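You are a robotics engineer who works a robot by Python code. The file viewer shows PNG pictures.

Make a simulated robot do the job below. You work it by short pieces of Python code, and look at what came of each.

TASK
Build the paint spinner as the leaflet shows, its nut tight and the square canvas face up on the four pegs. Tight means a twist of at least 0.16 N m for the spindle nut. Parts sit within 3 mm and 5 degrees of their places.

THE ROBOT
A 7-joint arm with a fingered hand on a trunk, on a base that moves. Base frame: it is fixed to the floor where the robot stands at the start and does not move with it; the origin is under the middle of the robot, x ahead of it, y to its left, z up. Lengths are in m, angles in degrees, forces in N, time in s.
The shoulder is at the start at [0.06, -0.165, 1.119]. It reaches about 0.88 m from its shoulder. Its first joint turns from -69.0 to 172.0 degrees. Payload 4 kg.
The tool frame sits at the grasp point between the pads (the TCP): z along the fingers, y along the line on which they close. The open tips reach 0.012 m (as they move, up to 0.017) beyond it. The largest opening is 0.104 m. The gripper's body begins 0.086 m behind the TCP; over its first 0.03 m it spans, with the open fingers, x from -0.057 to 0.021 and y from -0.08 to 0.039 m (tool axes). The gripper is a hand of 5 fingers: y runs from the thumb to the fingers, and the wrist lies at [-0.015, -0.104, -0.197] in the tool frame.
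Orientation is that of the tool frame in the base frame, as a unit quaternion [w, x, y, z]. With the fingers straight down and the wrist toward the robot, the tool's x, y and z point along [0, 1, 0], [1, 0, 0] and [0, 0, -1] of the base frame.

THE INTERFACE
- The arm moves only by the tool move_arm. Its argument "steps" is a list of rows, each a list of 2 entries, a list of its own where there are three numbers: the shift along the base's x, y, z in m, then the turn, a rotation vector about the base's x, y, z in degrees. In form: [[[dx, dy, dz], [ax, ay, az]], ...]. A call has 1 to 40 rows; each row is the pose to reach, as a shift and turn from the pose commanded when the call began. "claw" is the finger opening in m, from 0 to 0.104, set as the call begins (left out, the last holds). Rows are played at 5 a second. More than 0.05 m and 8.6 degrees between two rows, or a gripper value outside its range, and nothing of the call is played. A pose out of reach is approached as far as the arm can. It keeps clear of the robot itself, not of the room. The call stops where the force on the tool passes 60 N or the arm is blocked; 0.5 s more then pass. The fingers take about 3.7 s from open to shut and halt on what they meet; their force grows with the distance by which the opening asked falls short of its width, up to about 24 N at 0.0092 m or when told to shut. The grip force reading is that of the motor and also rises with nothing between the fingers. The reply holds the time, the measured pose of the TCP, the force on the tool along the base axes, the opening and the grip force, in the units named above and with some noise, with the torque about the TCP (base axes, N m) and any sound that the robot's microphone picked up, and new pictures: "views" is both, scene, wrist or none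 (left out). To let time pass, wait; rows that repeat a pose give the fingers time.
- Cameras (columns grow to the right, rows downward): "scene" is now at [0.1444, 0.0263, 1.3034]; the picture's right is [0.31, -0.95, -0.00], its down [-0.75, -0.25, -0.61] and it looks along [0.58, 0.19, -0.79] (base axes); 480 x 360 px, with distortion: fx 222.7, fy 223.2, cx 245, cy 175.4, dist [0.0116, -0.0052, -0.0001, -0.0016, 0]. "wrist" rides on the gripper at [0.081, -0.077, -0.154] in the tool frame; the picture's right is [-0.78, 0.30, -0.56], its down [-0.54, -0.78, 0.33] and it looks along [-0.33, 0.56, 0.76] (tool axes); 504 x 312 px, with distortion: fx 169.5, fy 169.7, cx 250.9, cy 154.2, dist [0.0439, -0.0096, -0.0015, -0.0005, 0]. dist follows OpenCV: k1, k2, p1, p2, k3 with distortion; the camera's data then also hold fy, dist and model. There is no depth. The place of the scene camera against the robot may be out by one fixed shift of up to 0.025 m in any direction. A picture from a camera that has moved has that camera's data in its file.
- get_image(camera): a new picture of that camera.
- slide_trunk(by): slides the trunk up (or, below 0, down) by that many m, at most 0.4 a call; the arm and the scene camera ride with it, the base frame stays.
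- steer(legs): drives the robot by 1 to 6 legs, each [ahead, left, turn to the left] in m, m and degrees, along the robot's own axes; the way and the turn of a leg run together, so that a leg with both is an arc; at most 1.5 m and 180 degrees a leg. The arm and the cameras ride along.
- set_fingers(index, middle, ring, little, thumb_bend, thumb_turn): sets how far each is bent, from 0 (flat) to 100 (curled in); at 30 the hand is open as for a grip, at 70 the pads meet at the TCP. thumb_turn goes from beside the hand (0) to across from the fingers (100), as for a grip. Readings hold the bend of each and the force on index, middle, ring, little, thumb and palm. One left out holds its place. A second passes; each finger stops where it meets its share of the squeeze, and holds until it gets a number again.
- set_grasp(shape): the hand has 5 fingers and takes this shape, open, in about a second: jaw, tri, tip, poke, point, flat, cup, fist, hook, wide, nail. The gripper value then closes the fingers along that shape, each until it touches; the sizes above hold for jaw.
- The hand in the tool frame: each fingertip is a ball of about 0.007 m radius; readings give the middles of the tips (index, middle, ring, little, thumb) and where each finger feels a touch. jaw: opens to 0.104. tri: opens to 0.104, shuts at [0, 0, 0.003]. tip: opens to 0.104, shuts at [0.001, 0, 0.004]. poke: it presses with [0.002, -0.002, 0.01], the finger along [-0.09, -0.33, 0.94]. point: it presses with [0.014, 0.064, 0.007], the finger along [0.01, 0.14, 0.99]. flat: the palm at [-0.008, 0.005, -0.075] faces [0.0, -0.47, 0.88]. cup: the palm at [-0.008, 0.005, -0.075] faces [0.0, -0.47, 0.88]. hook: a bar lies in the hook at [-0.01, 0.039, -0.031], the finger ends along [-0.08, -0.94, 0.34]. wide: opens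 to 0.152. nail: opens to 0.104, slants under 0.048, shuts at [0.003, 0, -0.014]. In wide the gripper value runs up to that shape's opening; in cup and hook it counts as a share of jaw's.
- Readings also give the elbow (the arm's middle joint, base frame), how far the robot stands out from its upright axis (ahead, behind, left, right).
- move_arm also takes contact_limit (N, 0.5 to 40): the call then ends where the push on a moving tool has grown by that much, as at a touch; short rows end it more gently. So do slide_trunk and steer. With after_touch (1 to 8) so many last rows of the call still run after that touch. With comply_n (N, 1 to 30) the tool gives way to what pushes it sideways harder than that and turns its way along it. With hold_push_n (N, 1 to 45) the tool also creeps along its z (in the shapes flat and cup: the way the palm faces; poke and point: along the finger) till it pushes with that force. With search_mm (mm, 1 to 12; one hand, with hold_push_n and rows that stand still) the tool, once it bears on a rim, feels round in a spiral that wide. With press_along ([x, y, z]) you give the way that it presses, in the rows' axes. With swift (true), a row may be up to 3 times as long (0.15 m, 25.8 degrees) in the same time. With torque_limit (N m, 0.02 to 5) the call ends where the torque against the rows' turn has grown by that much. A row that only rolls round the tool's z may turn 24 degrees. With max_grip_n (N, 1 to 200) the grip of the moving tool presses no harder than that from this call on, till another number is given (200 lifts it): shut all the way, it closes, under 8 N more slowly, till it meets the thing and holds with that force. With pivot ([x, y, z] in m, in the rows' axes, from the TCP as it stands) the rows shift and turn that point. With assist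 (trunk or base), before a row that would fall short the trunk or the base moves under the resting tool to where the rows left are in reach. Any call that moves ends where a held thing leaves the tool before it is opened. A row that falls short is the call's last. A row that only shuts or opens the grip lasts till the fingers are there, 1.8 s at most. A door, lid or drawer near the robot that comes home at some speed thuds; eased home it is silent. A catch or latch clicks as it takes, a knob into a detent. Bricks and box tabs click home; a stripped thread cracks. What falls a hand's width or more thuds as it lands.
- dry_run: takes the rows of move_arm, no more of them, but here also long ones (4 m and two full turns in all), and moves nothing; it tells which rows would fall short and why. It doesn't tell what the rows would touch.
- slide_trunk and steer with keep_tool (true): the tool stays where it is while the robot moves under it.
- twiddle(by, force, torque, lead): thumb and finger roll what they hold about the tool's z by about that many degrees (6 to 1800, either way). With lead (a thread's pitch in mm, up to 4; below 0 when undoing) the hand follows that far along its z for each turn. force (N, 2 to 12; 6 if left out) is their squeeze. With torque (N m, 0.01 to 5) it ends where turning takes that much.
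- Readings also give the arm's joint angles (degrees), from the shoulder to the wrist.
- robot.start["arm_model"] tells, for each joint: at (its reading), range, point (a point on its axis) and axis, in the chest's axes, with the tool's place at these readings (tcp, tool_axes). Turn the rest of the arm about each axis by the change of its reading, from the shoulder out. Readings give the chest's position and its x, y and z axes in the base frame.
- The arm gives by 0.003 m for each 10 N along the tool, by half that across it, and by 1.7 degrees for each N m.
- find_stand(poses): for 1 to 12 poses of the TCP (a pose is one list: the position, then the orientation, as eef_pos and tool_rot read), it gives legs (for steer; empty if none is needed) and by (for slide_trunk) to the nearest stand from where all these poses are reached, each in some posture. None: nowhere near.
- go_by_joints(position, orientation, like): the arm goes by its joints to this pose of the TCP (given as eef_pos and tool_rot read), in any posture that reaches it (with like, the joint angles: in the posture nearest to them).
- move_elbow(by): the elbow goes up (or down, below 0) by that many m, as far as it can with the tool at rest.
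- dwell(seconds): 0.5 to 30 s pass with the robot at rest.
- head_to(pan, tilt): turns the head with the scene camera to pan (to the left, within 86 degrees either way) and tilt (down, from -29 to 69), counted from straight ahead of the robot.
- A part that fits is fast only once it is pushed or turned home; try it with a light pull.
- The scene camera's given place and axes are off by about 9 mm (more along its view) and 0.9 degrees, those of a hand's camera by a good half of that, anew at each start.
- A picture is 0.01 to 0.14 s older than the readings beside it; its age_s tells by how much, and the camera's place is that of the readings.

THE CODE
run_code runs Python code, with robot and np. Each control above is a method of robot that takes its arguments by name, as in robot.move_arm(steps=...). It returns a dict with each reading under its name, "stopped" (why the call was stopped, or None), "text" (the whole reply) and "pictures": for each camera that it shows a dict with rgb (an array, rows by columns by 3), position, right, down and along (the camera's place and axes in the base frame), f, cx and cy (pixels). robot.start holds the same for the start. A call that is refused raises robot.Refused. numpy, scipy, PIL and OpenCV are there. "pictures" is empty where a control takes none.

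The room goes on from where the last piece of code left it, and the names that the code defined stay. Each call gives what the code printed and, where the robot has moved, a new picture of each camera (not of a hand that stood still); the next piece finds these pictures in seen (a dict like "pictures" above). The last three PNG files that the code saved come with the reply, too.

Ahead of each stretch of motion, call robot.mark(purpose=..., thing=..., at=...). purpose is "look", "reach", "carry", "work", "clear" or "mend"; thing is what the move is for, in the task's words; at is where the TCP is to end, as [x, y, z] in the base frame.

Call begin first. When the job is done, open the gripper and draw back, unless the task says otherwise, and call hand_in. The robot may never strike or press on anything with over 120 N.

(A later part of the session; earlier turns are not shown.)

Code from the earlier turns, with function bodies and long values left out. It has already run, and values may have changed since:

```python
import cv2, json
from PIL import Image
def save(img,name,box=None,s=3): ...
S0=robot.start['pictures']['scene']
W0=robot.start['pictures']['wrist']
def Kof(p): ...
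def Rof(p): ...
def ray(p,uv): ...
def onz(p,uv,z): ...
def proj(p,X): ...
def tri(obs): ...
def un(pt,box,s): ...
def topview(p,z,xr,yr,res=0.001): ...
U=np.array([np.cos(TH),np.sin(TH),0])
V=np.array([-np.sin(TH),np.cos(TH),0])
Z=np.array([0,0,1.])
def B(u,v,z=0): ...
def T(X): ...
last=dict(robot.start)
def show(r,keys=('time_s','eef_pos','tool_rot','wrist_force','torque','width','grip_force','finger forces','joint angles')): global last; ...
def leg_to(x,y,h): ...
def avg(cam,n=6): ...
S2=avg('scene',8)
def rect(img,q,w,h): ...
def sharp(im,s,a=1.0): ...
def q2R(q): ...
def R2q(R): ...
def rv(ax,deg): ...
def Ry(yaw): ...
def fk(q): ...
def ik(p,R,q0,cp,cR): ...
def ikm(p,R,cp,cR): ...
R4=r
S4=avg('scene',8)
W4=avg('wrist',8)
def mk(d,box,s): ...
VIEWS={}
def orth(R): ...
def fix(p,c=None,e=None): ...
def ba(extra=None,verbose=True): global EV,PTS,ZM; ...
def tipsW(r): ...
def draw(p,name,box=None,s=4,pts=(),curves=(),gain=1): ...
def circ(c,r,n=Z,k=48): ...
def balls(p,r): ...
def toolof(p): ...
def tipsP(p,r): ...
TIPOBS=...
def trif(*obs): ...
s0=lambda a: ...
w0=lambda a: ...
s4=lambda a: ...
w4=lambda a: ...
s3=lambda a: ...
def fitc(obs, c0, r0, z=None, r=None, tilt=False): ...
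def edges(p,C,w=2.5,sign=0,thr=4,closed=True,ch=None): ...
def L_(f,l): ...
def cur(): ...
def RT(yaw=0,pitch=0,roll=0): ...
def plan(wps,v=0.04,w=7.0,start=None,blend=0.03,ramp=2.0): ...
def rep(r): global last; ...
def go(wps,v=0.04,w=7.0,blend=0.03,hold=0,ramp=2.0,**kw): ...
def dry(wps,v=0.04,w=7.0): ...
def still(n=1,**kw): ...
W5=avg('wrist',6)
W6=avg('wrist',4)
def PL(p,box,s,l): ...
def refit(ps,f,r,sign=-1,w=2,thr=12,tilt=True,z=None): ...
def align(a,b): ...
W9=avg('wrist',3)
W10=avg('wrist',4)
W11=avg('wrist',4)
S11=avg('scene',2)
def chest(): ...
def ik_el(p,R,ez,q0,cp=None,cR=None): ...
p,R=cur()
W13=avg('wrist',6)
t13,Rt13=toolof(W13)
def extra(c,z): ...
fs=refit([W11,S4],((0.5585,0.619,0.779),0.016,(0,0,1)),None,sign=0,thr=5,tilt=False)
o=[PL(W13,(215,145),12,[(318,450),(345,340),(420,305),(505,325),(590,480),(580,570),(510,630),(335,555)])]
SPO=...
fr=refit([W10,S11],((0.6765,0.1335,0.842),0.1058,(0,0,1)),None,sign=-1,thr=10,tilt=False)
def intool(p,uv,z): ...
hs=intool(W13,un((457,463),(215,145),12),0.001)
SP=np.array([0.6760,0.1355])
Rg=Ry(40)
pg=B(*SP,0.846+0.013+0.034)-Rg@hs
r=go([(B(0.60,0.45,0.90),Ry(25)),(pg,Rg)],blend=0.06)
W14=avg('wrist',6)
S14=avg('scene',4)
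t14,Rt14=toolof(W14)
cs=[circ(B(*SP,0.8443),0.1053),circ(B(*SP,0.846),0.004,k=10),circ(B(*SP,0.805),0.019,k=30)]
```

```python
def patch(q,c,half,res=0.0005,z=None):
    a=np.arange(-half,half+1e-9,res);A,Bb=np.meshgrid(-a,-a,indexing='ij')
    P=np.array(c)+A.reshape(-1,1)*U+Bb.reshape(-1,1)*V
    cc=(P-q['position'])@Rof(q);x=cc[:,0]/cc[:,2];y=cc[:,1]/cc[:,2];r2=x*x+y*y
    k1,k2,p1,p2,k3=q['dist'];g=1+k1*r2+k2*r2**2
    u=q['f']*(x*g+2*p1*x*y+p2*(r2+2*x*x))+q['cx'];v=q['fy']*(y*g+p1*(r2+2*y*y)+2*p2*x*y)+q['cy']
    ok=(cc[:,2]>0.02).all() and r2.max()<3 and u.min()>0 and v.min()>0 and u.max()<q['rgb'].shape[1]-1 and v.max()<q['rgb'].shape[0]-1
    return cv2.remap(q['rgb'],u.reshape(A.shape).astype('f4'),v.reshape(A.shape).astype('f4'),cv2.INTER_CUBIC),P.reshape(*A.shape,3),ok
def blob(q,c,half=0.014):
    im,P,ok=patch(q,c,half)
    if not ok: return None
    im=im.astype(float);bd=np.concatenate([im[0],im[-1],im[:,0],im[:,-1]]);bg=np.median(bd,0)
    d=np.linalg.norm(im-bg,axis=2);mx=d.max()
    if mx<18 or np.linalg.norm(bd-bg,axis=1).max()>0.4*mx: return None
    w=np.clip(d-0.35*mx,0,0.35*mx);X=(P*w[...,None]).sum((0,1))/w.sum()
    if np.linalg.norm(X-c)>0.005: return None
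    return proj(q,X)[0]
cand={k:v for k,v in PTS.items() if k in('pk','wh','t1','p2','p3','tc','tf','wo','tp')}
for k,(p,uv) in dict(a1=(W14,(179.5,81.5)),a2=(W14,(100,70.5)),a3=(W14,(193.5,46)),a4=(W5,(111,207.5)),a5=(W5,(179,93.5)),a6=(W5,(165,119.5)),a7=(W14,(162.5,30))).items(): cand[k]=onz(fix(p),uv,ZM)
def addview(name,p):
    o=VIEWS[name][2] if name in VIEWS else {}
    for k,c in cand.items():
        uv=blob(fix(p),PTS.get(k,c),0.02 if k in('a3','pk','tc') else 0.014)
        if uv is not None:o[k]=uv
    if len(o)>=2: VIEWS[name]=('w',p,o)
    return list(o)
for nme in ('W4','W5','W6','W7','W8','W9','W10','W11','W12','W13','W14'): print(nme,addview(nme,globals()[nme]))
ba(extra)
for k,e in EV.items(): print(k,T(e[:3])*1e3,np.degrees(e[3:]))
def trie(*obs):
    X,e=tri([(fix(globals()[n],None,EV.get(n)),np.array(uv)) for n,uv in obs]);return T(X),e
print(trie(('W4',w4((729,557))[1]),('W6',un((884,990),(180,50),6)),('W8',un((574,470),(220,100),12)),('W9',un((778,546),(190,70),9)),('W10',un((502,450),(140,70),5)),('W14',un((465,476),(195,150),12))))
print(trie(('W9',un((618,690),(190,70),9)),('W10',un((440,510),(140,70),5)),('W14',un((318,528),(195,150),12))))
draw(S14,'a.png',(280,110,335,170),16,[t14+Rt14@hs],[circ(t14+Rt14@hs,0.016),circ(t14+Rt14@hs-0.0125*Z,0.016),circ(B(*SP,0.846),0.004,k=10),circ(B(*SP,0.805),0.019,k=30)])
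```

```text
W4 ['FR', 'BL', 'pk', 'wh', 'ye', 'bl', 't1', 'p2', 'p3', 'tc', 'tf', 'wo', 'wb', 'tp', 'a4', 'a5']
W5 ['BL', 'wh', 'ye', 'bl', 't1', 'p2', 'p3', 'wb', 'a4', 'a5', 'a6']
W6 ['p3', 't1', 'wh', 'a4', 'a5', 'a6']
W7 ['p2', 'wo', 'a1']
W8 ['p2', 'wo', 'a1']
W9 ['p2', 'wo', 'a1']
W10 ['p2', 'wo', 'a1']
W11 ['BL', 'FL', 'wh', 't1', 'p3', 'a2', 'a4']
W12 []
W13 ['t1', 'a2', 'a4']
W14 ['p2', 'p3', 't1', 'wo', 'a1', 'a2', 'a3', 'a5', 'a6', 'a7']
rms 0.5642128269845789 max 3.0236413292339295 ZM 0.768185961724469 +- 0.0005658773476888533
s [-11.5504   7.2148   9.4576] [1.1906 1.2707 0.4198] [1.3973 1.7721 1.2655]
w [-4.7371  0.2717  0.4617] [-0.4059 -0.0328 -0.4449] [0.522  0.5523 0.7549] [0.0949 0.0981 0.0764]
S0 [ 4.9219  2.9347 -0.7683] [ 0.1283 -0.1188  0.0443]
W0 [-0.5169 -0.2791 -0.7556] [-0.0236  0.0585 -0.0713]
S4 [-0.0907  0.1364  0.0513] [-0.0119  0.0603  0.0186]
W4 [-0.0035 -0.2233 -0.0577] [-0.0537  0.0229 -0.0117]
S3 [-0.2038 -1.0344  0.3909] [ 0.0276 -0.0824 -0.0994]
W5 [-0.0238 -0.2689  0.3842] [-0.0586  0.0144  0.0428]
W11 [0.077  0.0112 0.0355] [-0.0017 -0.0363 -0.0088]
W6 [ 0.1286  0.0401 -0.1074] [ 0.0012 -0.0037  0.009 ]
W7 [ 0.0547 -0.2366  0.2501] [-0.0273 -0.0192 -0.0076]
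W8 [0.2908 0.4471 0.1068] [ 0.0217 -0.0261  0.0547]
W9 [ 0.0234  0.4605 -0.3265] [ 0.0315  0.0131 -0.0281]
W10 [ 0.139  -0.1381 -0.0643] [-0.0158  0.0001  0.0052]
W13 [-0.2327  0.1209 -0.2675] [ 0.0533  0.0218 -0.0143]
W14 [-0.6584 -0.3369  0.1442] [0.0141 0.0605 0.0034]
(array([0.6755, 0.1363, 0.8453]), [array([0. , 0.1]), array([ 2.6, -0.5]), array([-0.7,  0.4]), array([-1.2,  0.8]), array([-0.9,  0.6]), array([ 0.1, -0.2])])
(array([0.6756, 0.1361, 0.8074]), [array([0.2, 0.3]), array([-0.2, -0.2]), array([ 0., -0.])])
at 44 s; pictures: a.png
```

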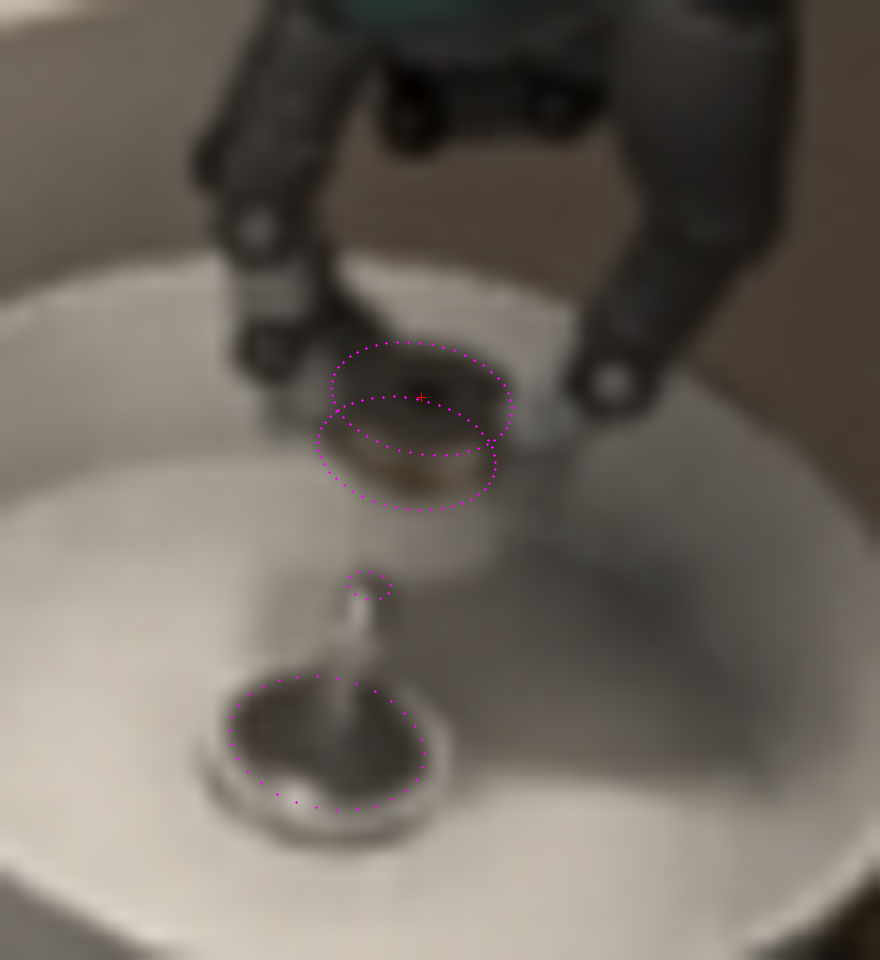

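```python
a=trie(('W4',w4((729,557))[1]),('W8',un((574,470),(220,100),12)),('W9',un((778,546),(190,70),9)),('W10',un((502,450),(140,70),5)),('W14',un((465,476),(195,150),12)));print(a)
SP=np.array([0.6753,0.1360]);hs=intool(W14,un((694,402),(195,150),12),0.001);print(hs)
pg=B(*SP,0.847+0.0125+0.004)-Rg@hs
r=go([(pg,Rg)],v=0.015);p,R=cur();print(T(p+R@hs))
pg=B(*SP,0.8074+0.0125-0.003)-Rg@hs
r=go([(np.r_[pg[:2],p[2]-0.002],Rg),(pg,Rg)],v=0.004,blend=0.001,contact_limit=4)
W15=avg('wrist',3);p,R=toolof(W15);print(T(p+R@hs))
draw(W15,'a.png',(205,145,295,225),12,[],[circ(B(*SP,0.847),0.004,k=10)],gain=1.2)
```

```text
(array([0.6746, 0.1367, 0.8475]), [array([0.2, 0.2]), array([ 0.2, -0.2]), array([-0.2,  0.1]), array([-0.3,  0.2]), array([ 0.2, -0.5])])
[0.0031 0.0005 0.001 ]
t 45.6 stop: None | uvz [0.677  0.1336 0.8649] yaw 40.0 zax [ 0.002  0.001 -1.   ] F [ 0.2  0.7 -0.2] M [ 0.01 -0.04  0.  ] w 0.0228 g 14.3 ff [8.0, 4.9, 0.0, 0.0, 13.2, 0.0] q [35.7, 64.8, -22.6, 82.2, 90.0, -72.3, -39.1] elb [0.29 0.07 1.01]
   > touch: [[0.007, 0.0149, 0.004], [-0.0069, 0.0117, 0.003], -, -, [0.0008, -0.0159, 0.0035]]
   > joints allow a turn about the tool's z of: [210.0, -120.0]
[0.6752 0.1357 0.8659]
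t 47.0 stop: stopped in row 5: the force on the tool changed by as much as was asked; the commanded pose now lies on the row's line, as far along as the tool got | uvz [0.6784 0.134  0.8607] yaw 40.0 zax [-0.011 -0.001 -1.   ] F [-0.2  1.2 -0.3] M [ 0.01  0.02 -0.01] w 0.0219 g 14.4 ff [7.6, 5.8, 0.1, 0.0, 12.8, 0.0] q [36.0, 64.1, -23.2, 81.3, 89.4, -72.7, -39.3] elb [0.29 0.07 1.  ]
   > touch: [[0.0094, 0.0145, 0.0039], [-0.0056, 0.0115, 0.0027], -, -, [-0.0008, -0.0165, 0.003]]
   > joints allow a turn about the tool's z of: [210.0, -120.0]
   > stopped in row 5: the force on the tool changed by as much as was asked; the commanded pose now lies on the row's line, as far along as the tool got
[0.6773 0.137  0.8585]
at 47 s; pictures: scene, wrist, a.png
```

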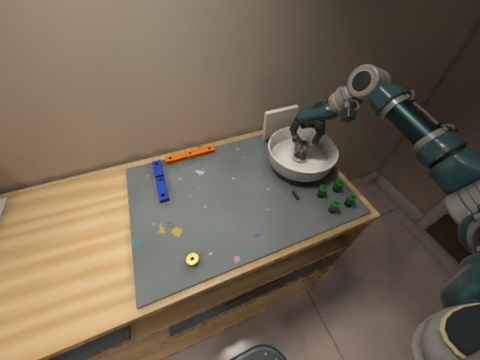

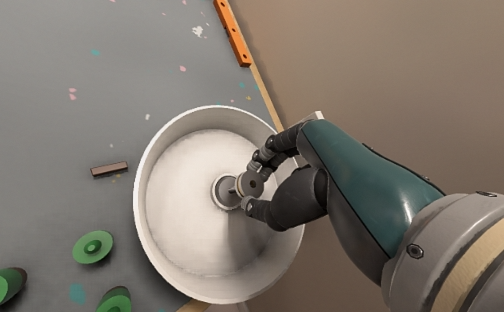

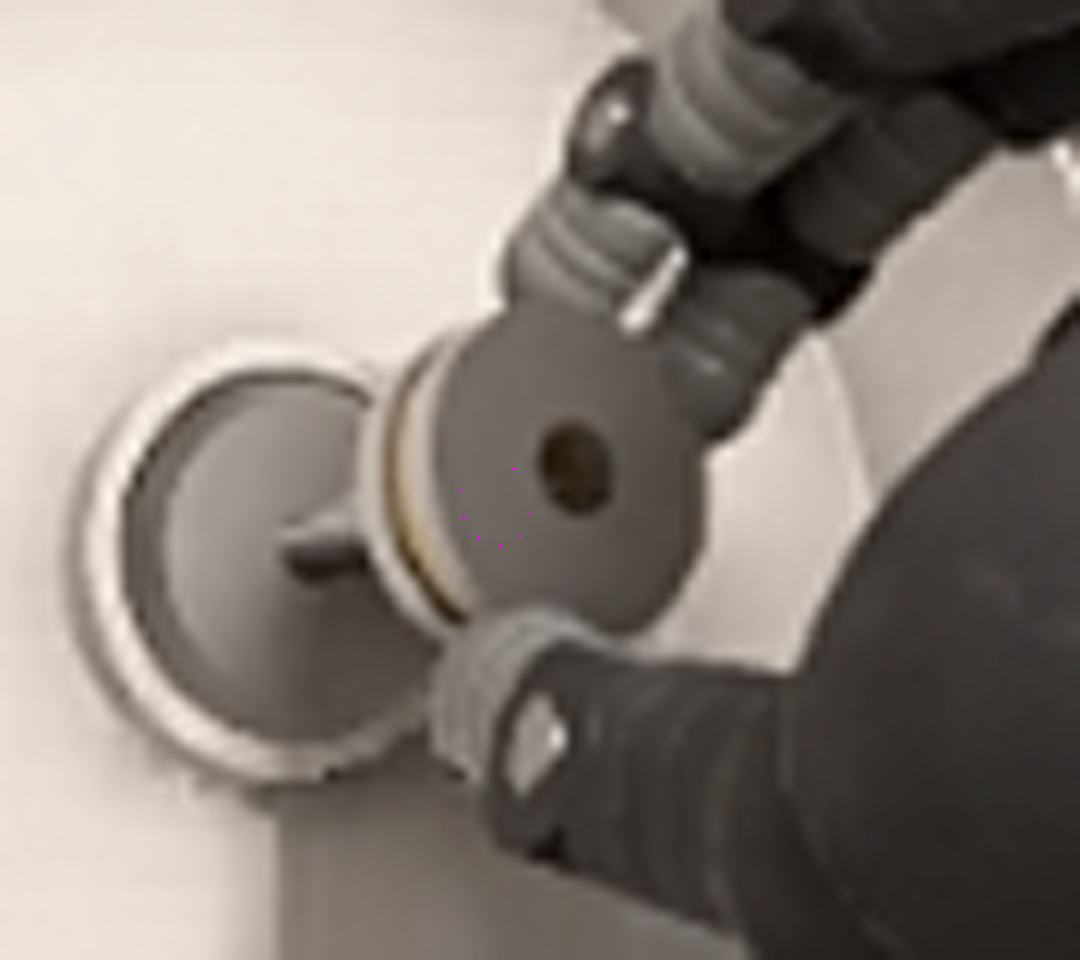

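```python
robot.mark(purpose='work',thing='spacer bearing on the spindle',at=(pg+0.003*Z).tolist())
r=still(3,hold_push_n=5,search_mm=3)
W15=avg('wrist',3);p,R=toolof(W15);print(T(p+R@hs))
draw(W15,'a.png',(205,145,295,225),12,[],[circ(B(*SP,0.847),0.004,k=10)],gain=1.2)
```

```text
t 68.3 stop: None | uvz [0.6774 0.1301 0.8202] yaw 40.0 zax [-0.002 -0.001 -1.   ] F [-0.6  2.5  4. ] M [ 0.09 -0.02 -0.01] w 0.0215 g 14.3 ff [9.5, 5.6, 0.0, 0.0, 12.8, 0.1] q [31.3, 62.5, -22.1, 79.4, 88.9, -68.7, -42.8] elb [0.29 0.07 0.99]
   > mean force: [0.35, 0.54, 2.2]
   > touch: [[0.0086, 0.015, 0.0053], [-0.0064, 0.0106, 0.0047], -, -, [0.001, -0.015, 0.0028]]
   > joints allow a turn about the tool's z of: [130.0, -120.0]
   > the tool went since the first touch: [-0.0001, -0.0017, -0.0004]
[0.6761 0.1337 0.8186]
at 68 s; pictures: scene, wrist, a.png
```

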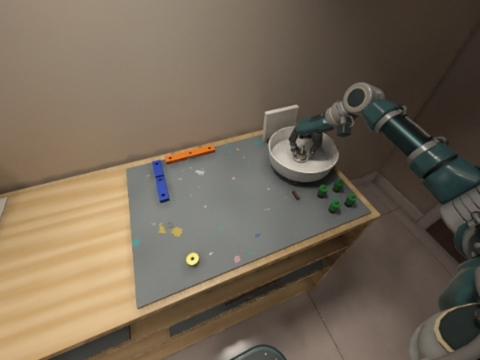

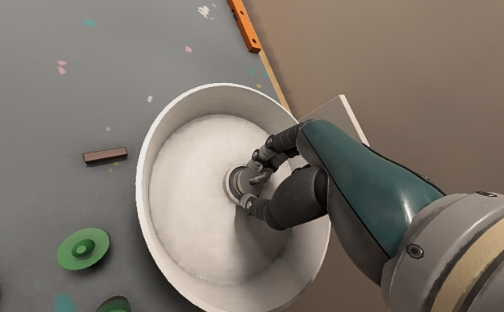

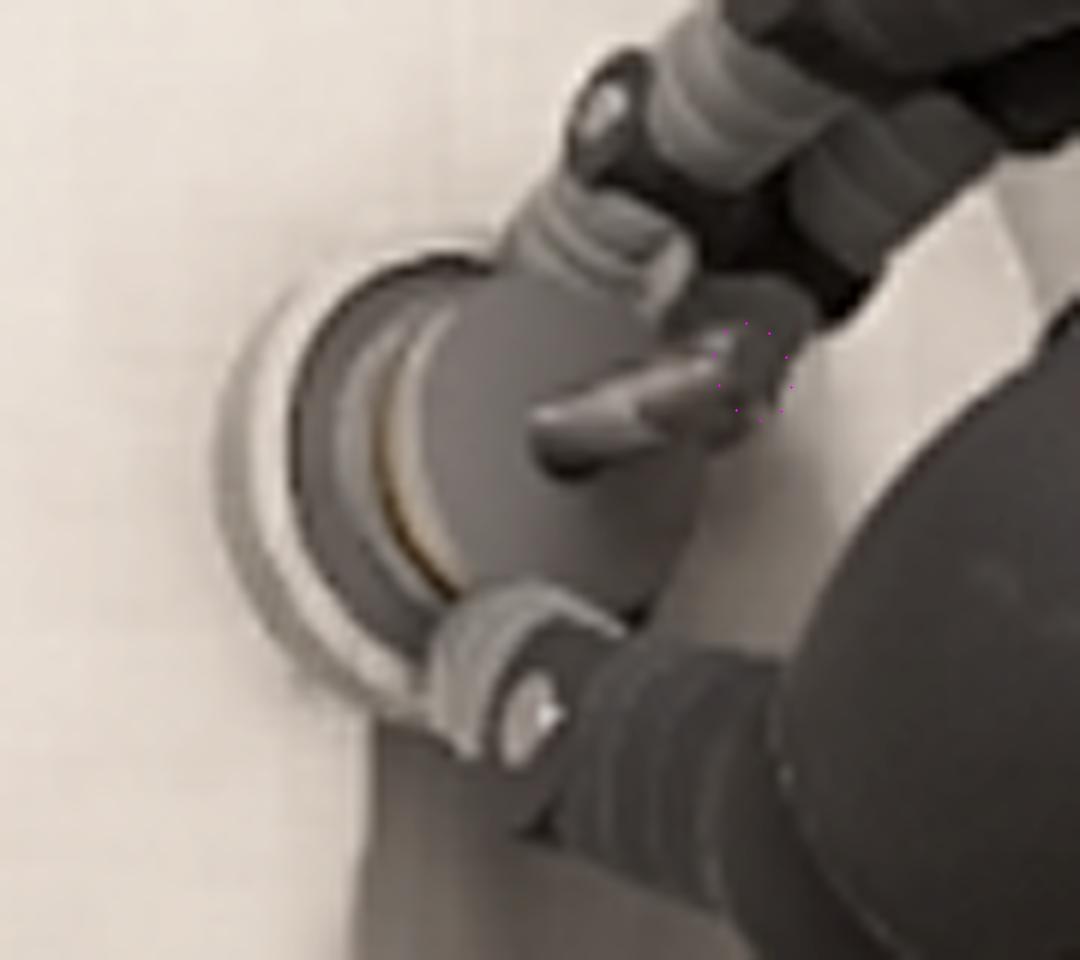

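```python
p,R=cur()
robot.mark(purpose='clear',thing='spacer bearing',at=(p+0.07*Z).tolist())
r=still(1,claw=0.046)
r=go([(p+0.07*Z+B(0,0.003,0),None)],v=0.03)
W16=avg('wrist',4);print(addview('W16',W16))
draw(W16,'a.png',(180,150,280,240),10,[],[circ(B(*SP,0.847),0.004,k=10),circ(B(*SP,0.8195),0.016)],gain=1.2)
def rsq(x,y,h,z,a=0.24,rr=0.1):
    t=np.linspace(0,2*np.pi,160);P=np.c_[np.sign(np.cos(t))*(a-rr)+rr*np.cos(t),np.sign(np.sin(t))*(a-rr)+rr*np.sin(t),0*t+z];return P@rv(Z,h).T+[x,y,0]
b=R4['robot x, y, heading']
draw(W4,'b.png',(0,200,160,312),7,[],[rsq(*b,0.1),circ([b[0],b[1],0.1],0.24,k=200)])
draw(W11,'c.png',(0,200,160,312),7,[],[rsq(*b,0.1),circ([b[0],b[1],0.1],0.24,k=200)])
print(last['stands out'],last['robot x, y, heading'])
for g_,R_ in ((B(0.806,0.562,0.781),Ry(88.6)),(B(0.746,0.562,0.781),Ry(88.6)),(B(0.853,0.42,0.781),Ry(-2))):
    dry([(g_+0.06*Z,R_),(g_,R_)])
```

```text
t 70.9 stop: None | uvz [0.6768 0.1305 0.8208] yaw 40.0 zax [-0.003 -0.003 -1.   ] F [-0.3  1.1  0.5] M [0.01 0.01 0.  ] w 0.0461 g 0.1 ff [0.0, 0.1, 0.0, 0.0, 0.0, 0.0] q [31.6, 62.5, -22.2, 79.6, 88.7, -68.9, -42.5] elb [0.29 0.07 0.99]
   > mean force: [0.12, 0.39, 0.24]
   > joints allow a turn about the tool's z of: [130.0, -120.0]
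t 72.4 stop: None | uvz [0.6783 0.1342 0.8852] yaw 40.0 zax [-0.003 -0.003 -1.   ] F [-0.2  0.4 -0.1] M [-0.02 -0.02 -0.02] w 0.0461 g 0.1 ff [0.0, 0.0, 0.0, 0.0, 0.0, 0.0] q [37.9, 64.4, -21.5, 82.5, 88.9, -75.8, -37.6] elb [0.29 0.07 1.01]
   > joints allow a turn about the tool's z of: [210.0, -120.0]
['p2', 'p3', 'wo', 'a1', 'a2', 'a3', 'a5', 'a6', 'a7']
[0.613, 0.24, 0.24, 0.545] [0.2664, 0.4797, -15.7]
15 every row is in reach
fingertips at the last pose, as now bent (base frame): [[0.926, 0.351, 0.779], [0.944, 0.346, 0.779], [0.948, 0.306, 0.838], [0.958, 0.301, 0.845], [0.917, 0.29, 0.78]]
15 every row is in reach
fingertips at the last pose, as now bent (base frame): [[0.869, 0.367, 0.779], [0.886, 0.362, 0.779], [0.891, 0.322, 0.838], [0.901, 0.318, 0.845], [0.86, 0.306, 0.78]]
12 every row is in reach
fingertips at the last pose, as now bent (base frame): [[0.964, 0.17, 0.779], [0.959, 0.153, 0.779], [0.919, 0.149, 0.838], [0.914, 0.138, 0.845], [0.903, 0.18, 0.78]]
at 72 s; pictures: scene, wrist, a.png, b.png, c.png
```

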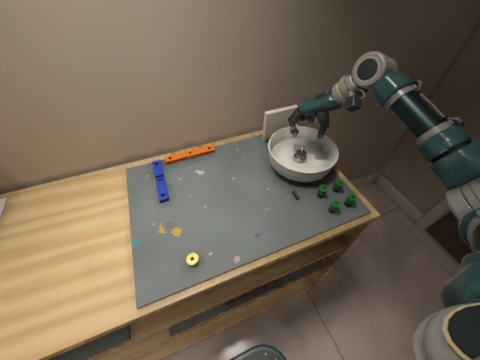

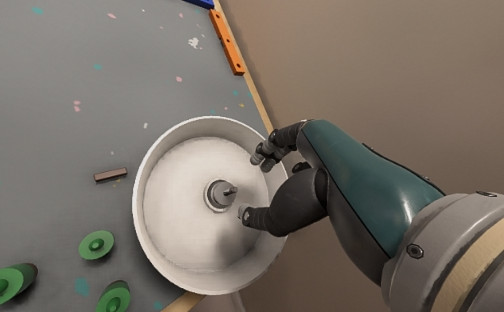

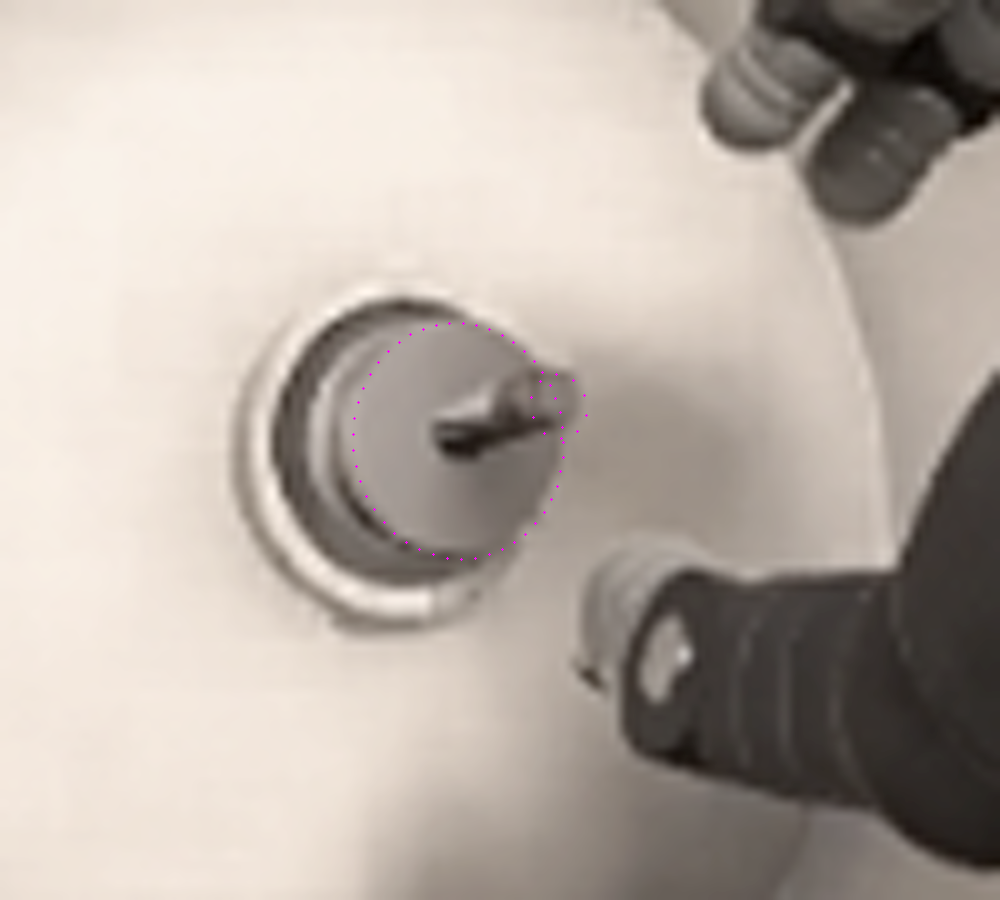

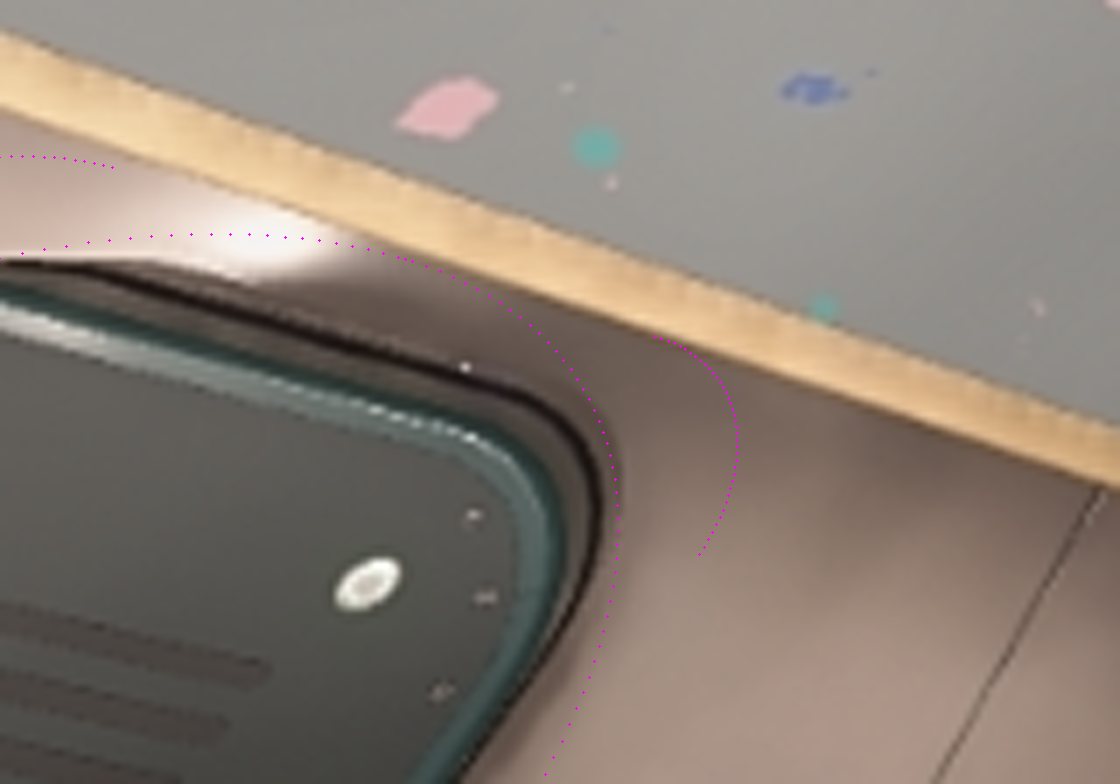

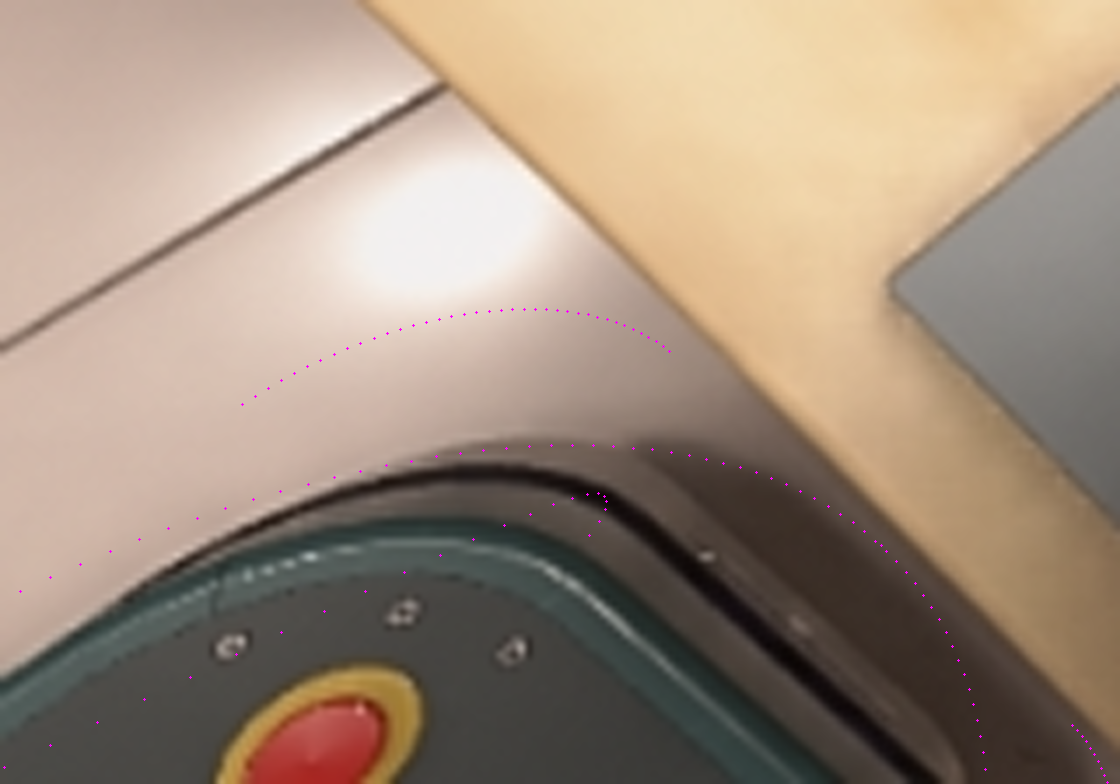

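```python
ba(extra,False)
w5=lambda a:('W5',un(a,(0,0),4));w4e=lambda a:('W4',un(a,(0,0),3));s4e=lambda a:('S4',un(a,(90,70),5))
print('blue near',trie(w5((517,307)),w4e((282,284)),s4e((365,624))))
print('blue far',trie(w5((697,215)),w4e((398,205)),s4e((332,467))))
print('blue mid',trie(w5((617,267)),w4e((346,246)),s4e((351,548))))
print('or L',trie(w5((783,272)),w4e((450,232)),s4e((399,439)),('W14',(216.5,20.5))))
print('or M',trie(w5((883,357)),w4e((514,279)),s4e((501,414)),('W14',(227,43))))
print('or R',trie(w4e((570,320)),s4e((596,389)),('W14',(236.5,68))))
q=fix(W5,None,EV['W5']);cb=[T(onz(q,un(a,(0,0),4),0.780)) for a in [(448,297),(524,350),(733,228),(692,188),(577,242),(612,229)]];print(np.array(cb))
def tv(n,c,half,res=0.0003):
    q=fix(globals()[n],None,EV.get(n));return patch(q,B(*c),half,res)[0]
Image.fromarray(np.hstack([tv('W5',(0.776,0.56,0.780),0.1),tv('W6',(0.776,0.56,0.780),0.1)])).save('a.png')
Image.fromarray(np.hstack([tv('W14',(0.85,0.45,0.780),0.1),tv('W10',(0.85,0.45,0.780),0.1)])).save('b.png')
```

```text
blue near (array([0.7086, 0.5645, 0.7823]), [array([-0.1, -0.2]), array([ 0.1, -0. ]), array([0.1, 0.1])])
blue far (array([0.8409, 0.5624, 0.7819]), [array([ 0. , -0.2]), array([ 0.1, -0.2]), array([0.2, 0.3])])
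blue mid (array([0.7757, 0.5637, 0.7745]), [array([ 0.1, -0.2]), array([ 0.1, -0. ]), array([0. , 0.2])])
or L (array([0.8516, 0.5189, 0.7807]), [array([-0.3,  0.2]), array([0.4, 0.1]), array([0.1, 0.3]), array([ 0.3, -0.6])])
or M (array([0.8486, 0.4523, 0.7825]), [array([ 0.4, -0.1]), array([-0.2, -0.2]), array([-0. ,  0.1]), array([-0.2,  0.3])])
or R (array([0.8471, 0.3866, 0.7822]), [array([0. , 0.1]), array([0.1, 0.4]), array([ 0.6, -0.3])])
[[0.6951 0.5782 0.78  ]
 [0.694  0.5523 0.78  ]
 [0.8566 0.5496 0.78  ]
 [0.8615 0.5751 0.78  ]
 [0.7649 0.5762 0.78  ]
 [0.7881 0.5747 0.78  ]]
at 72 s; pictures: a.png, b.png
```

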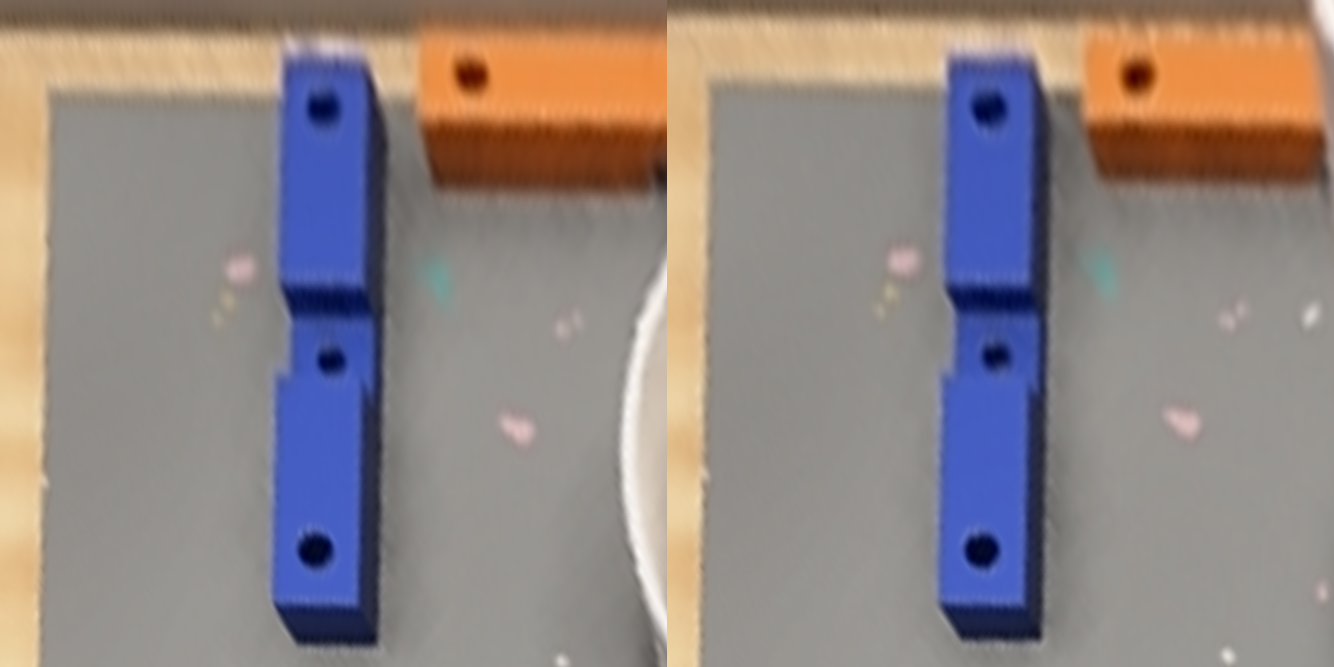

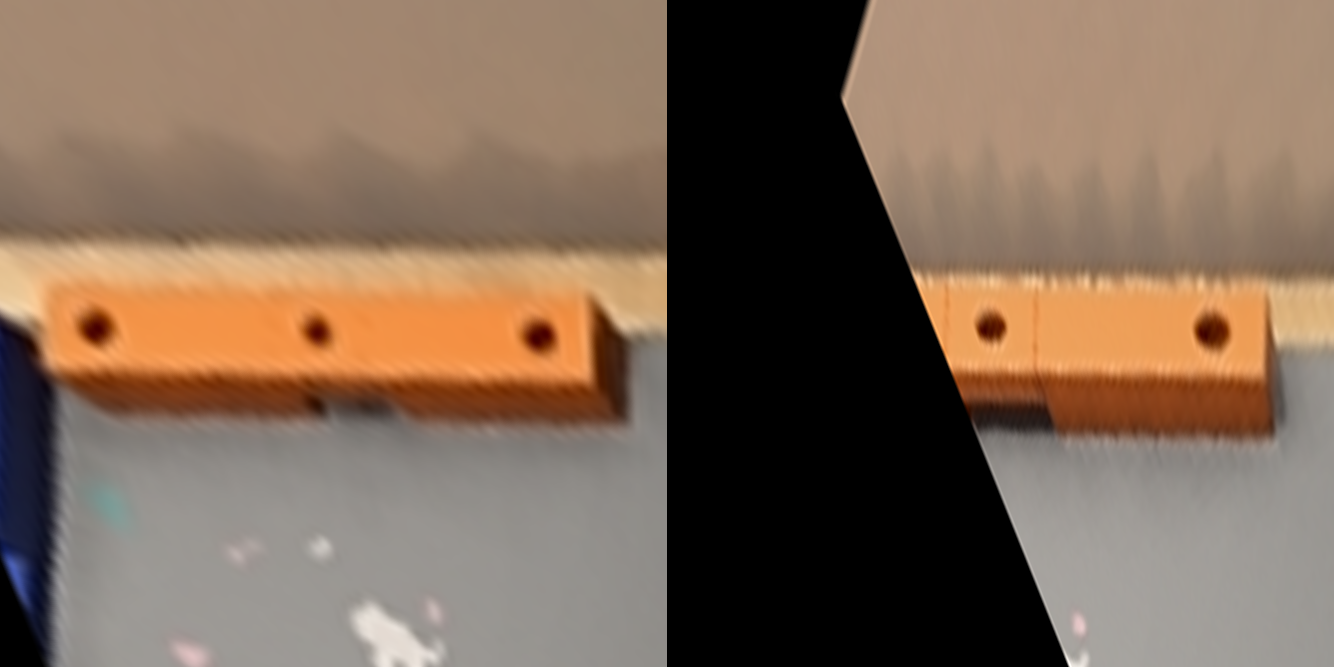

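```python
def wl(u0,z): return np.array([B(u0+0.016*(v-0.45),v,z) for v in np.arange(-1.0,2.4,0.03)])
draw(S0,'a.png',(320,210,480,330),7,[],[wl(0.90,0),wl(0.90,0.08)],gain=1.8)
draw(S2,'b.png',(30,220,170,300),8,[],[wl(0.90,0),wl(0.90,0.08)],gain=1.8)
draw(W0,'c.png',(150,130,270,250),8,[],[wl(0.90,0)[:45],wl(0.90,0.08)[:45]],gain=1.5)
```

```text
at 72 s; pictures: a.png, b.png, c.png
```

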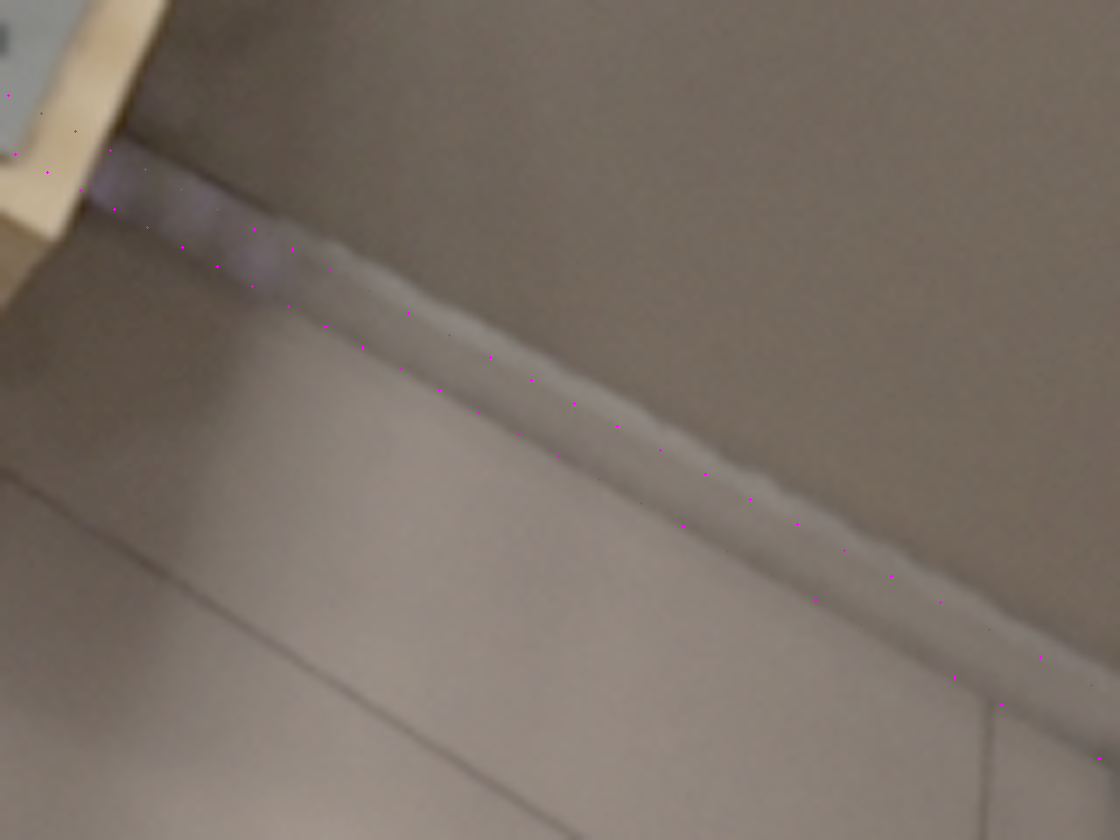

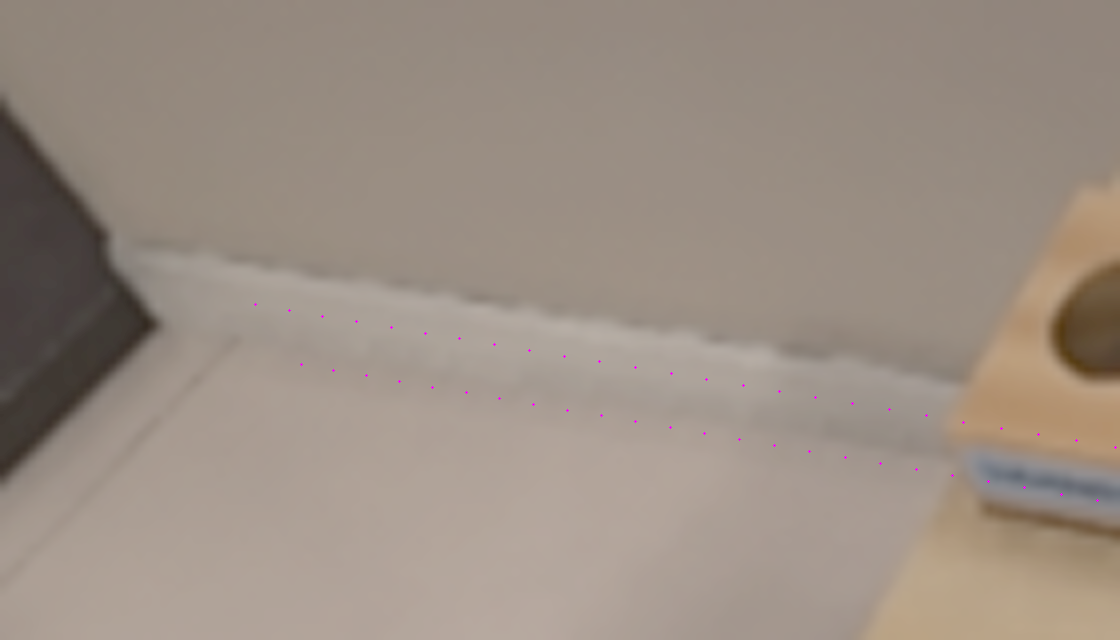

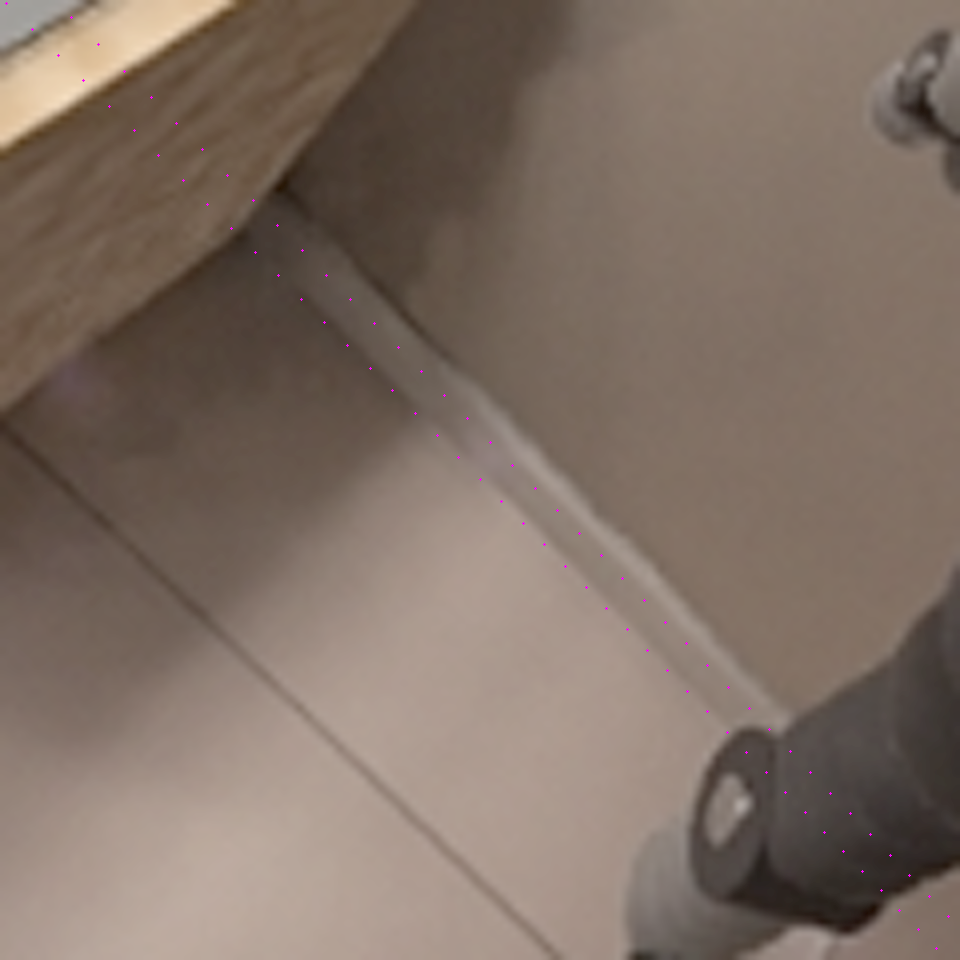

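```python
Rg=Ry(89.1);cb=B(0.775,0.5635,0.782);gb=cb-0.029*Rg[:,0];gb[2]=0.7818
robot.mark(purpose='reach',thing='blue bar',at=gb.tolist())
r=go([(B(0.73,0.36,0.89),Ry(65)),(gb+0.04*Z,Rg)],blend=0.06,claw=0.042)
W17=avg('wrist',4);print(addview('W17',W17),last['chest position'],T(toolof(W17)[0]))
def barpts(c,ax,n=Z,notch=1):
    b=np.cross(n,ax);o=[]
    for s in (-1,1):
        o.append(c+s*0.013*b+np.outer(np.linspace(-.082,.082,40),ax));o.append(c+s*0.082*ax+np.outer(np.linspace(-.013,.013,8),b));o.append(circ(c+s*0.066*ax,0.0053,n,14))
        o.append(c-0.014*n+s*0.013*b+np.outer(np.linspace(-.082,.082,12),ax))
    o.append(circ(c-(0.007*n if notch>0 else 0),0.0044,n,14));return o
draw(W17,'a.png',(120,70,330,260),6,[],barpts(cb,Rg[:,0])+balls(W17,r))
```

```text
t 76.0 stop: None | uvz [0.8048 0.5602 0.8232] yaw 89.1 zax [-0.002  0.002 -1.   ] F [0.2 0.6 0.4] M [ 0.01 -0.01  0.  ] w 0.0433 g 0.1 ff [0.0, 0.0, 0.1, 0.1, 0.1, 0.0] q [69.1, 4.1, -44.7, 35.0, 77.3, -81.2, -70.4] elb [0.51 0.36 1.01]
   > joints allow a turn about the tool's z of: [170.0, 0.0]
['a5', 'a6', 'a7'] [0.2703, 0.4769, 1.1195] [0.8036 0.5589 0.8231]
at 76 s; pictures: scene, wrist, a.png
```

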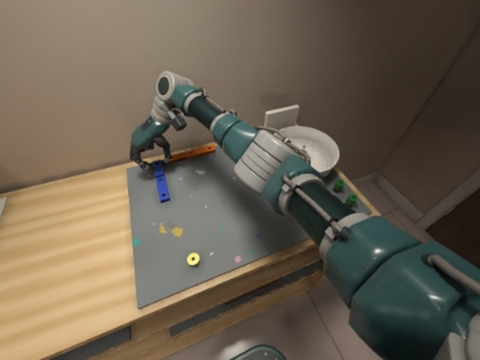

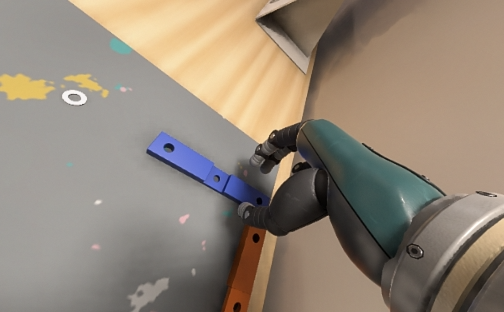

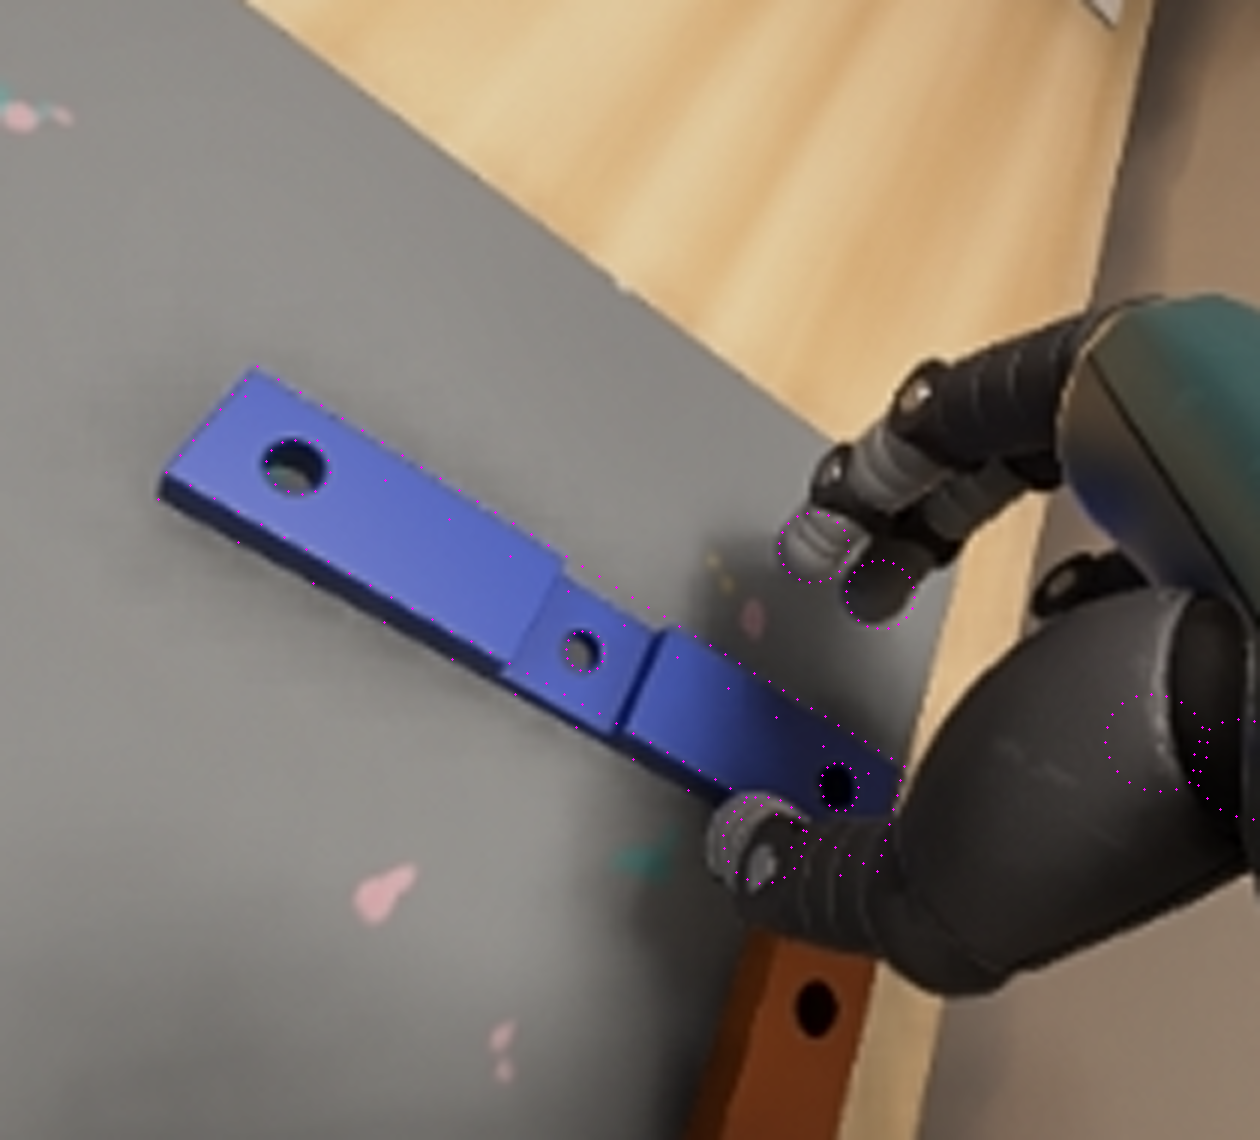

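```python
dry([(gb,Rg)]);print(gb+np.array(last['fingertips'])@Rg.T)
print(robot.dry_run(steps=[[[0,0,0],[0,0,0]]])['text']);print(tipsP(W17,last))
```

```text
3 every row is in reach
fingertips at the last pose, as now bent (base frame): [[0.926, 0.355, 0.778], [0.943, 0.349, 0.778], [0.948, 0.311, 0.837], [0.959, 0.307, 0.844], [0.918, 0.297, 0.779]]
[[0.9263 0.3522 0.7774]
 [0.9436 0.3467 0.7775]
 [0.9493 0.3086 0.8366]
 [0.9592 0.3056 0.844 ]
 [0.9192 0.295  0.7783]]
every row is in reach
fingertips at the last pose, as now bent (base frame): [[0.924, 0.351, 0.82], [0.941, 0.346, 0.82], [0.947, 0.307, 0.879], [0.957, 0.303, 0.886], [0.917, 0.293, 0.821]]
[[0.9248 0.3483 0.8187]
 [0.942  0.3428 0.8189]
 [0.9477 0.3046 0.8779]
 [0.9576 0.3016 0.8853]
 [0.9176 0.2911 0.8195]]
at 76 s; pictures: scene, wrist
```

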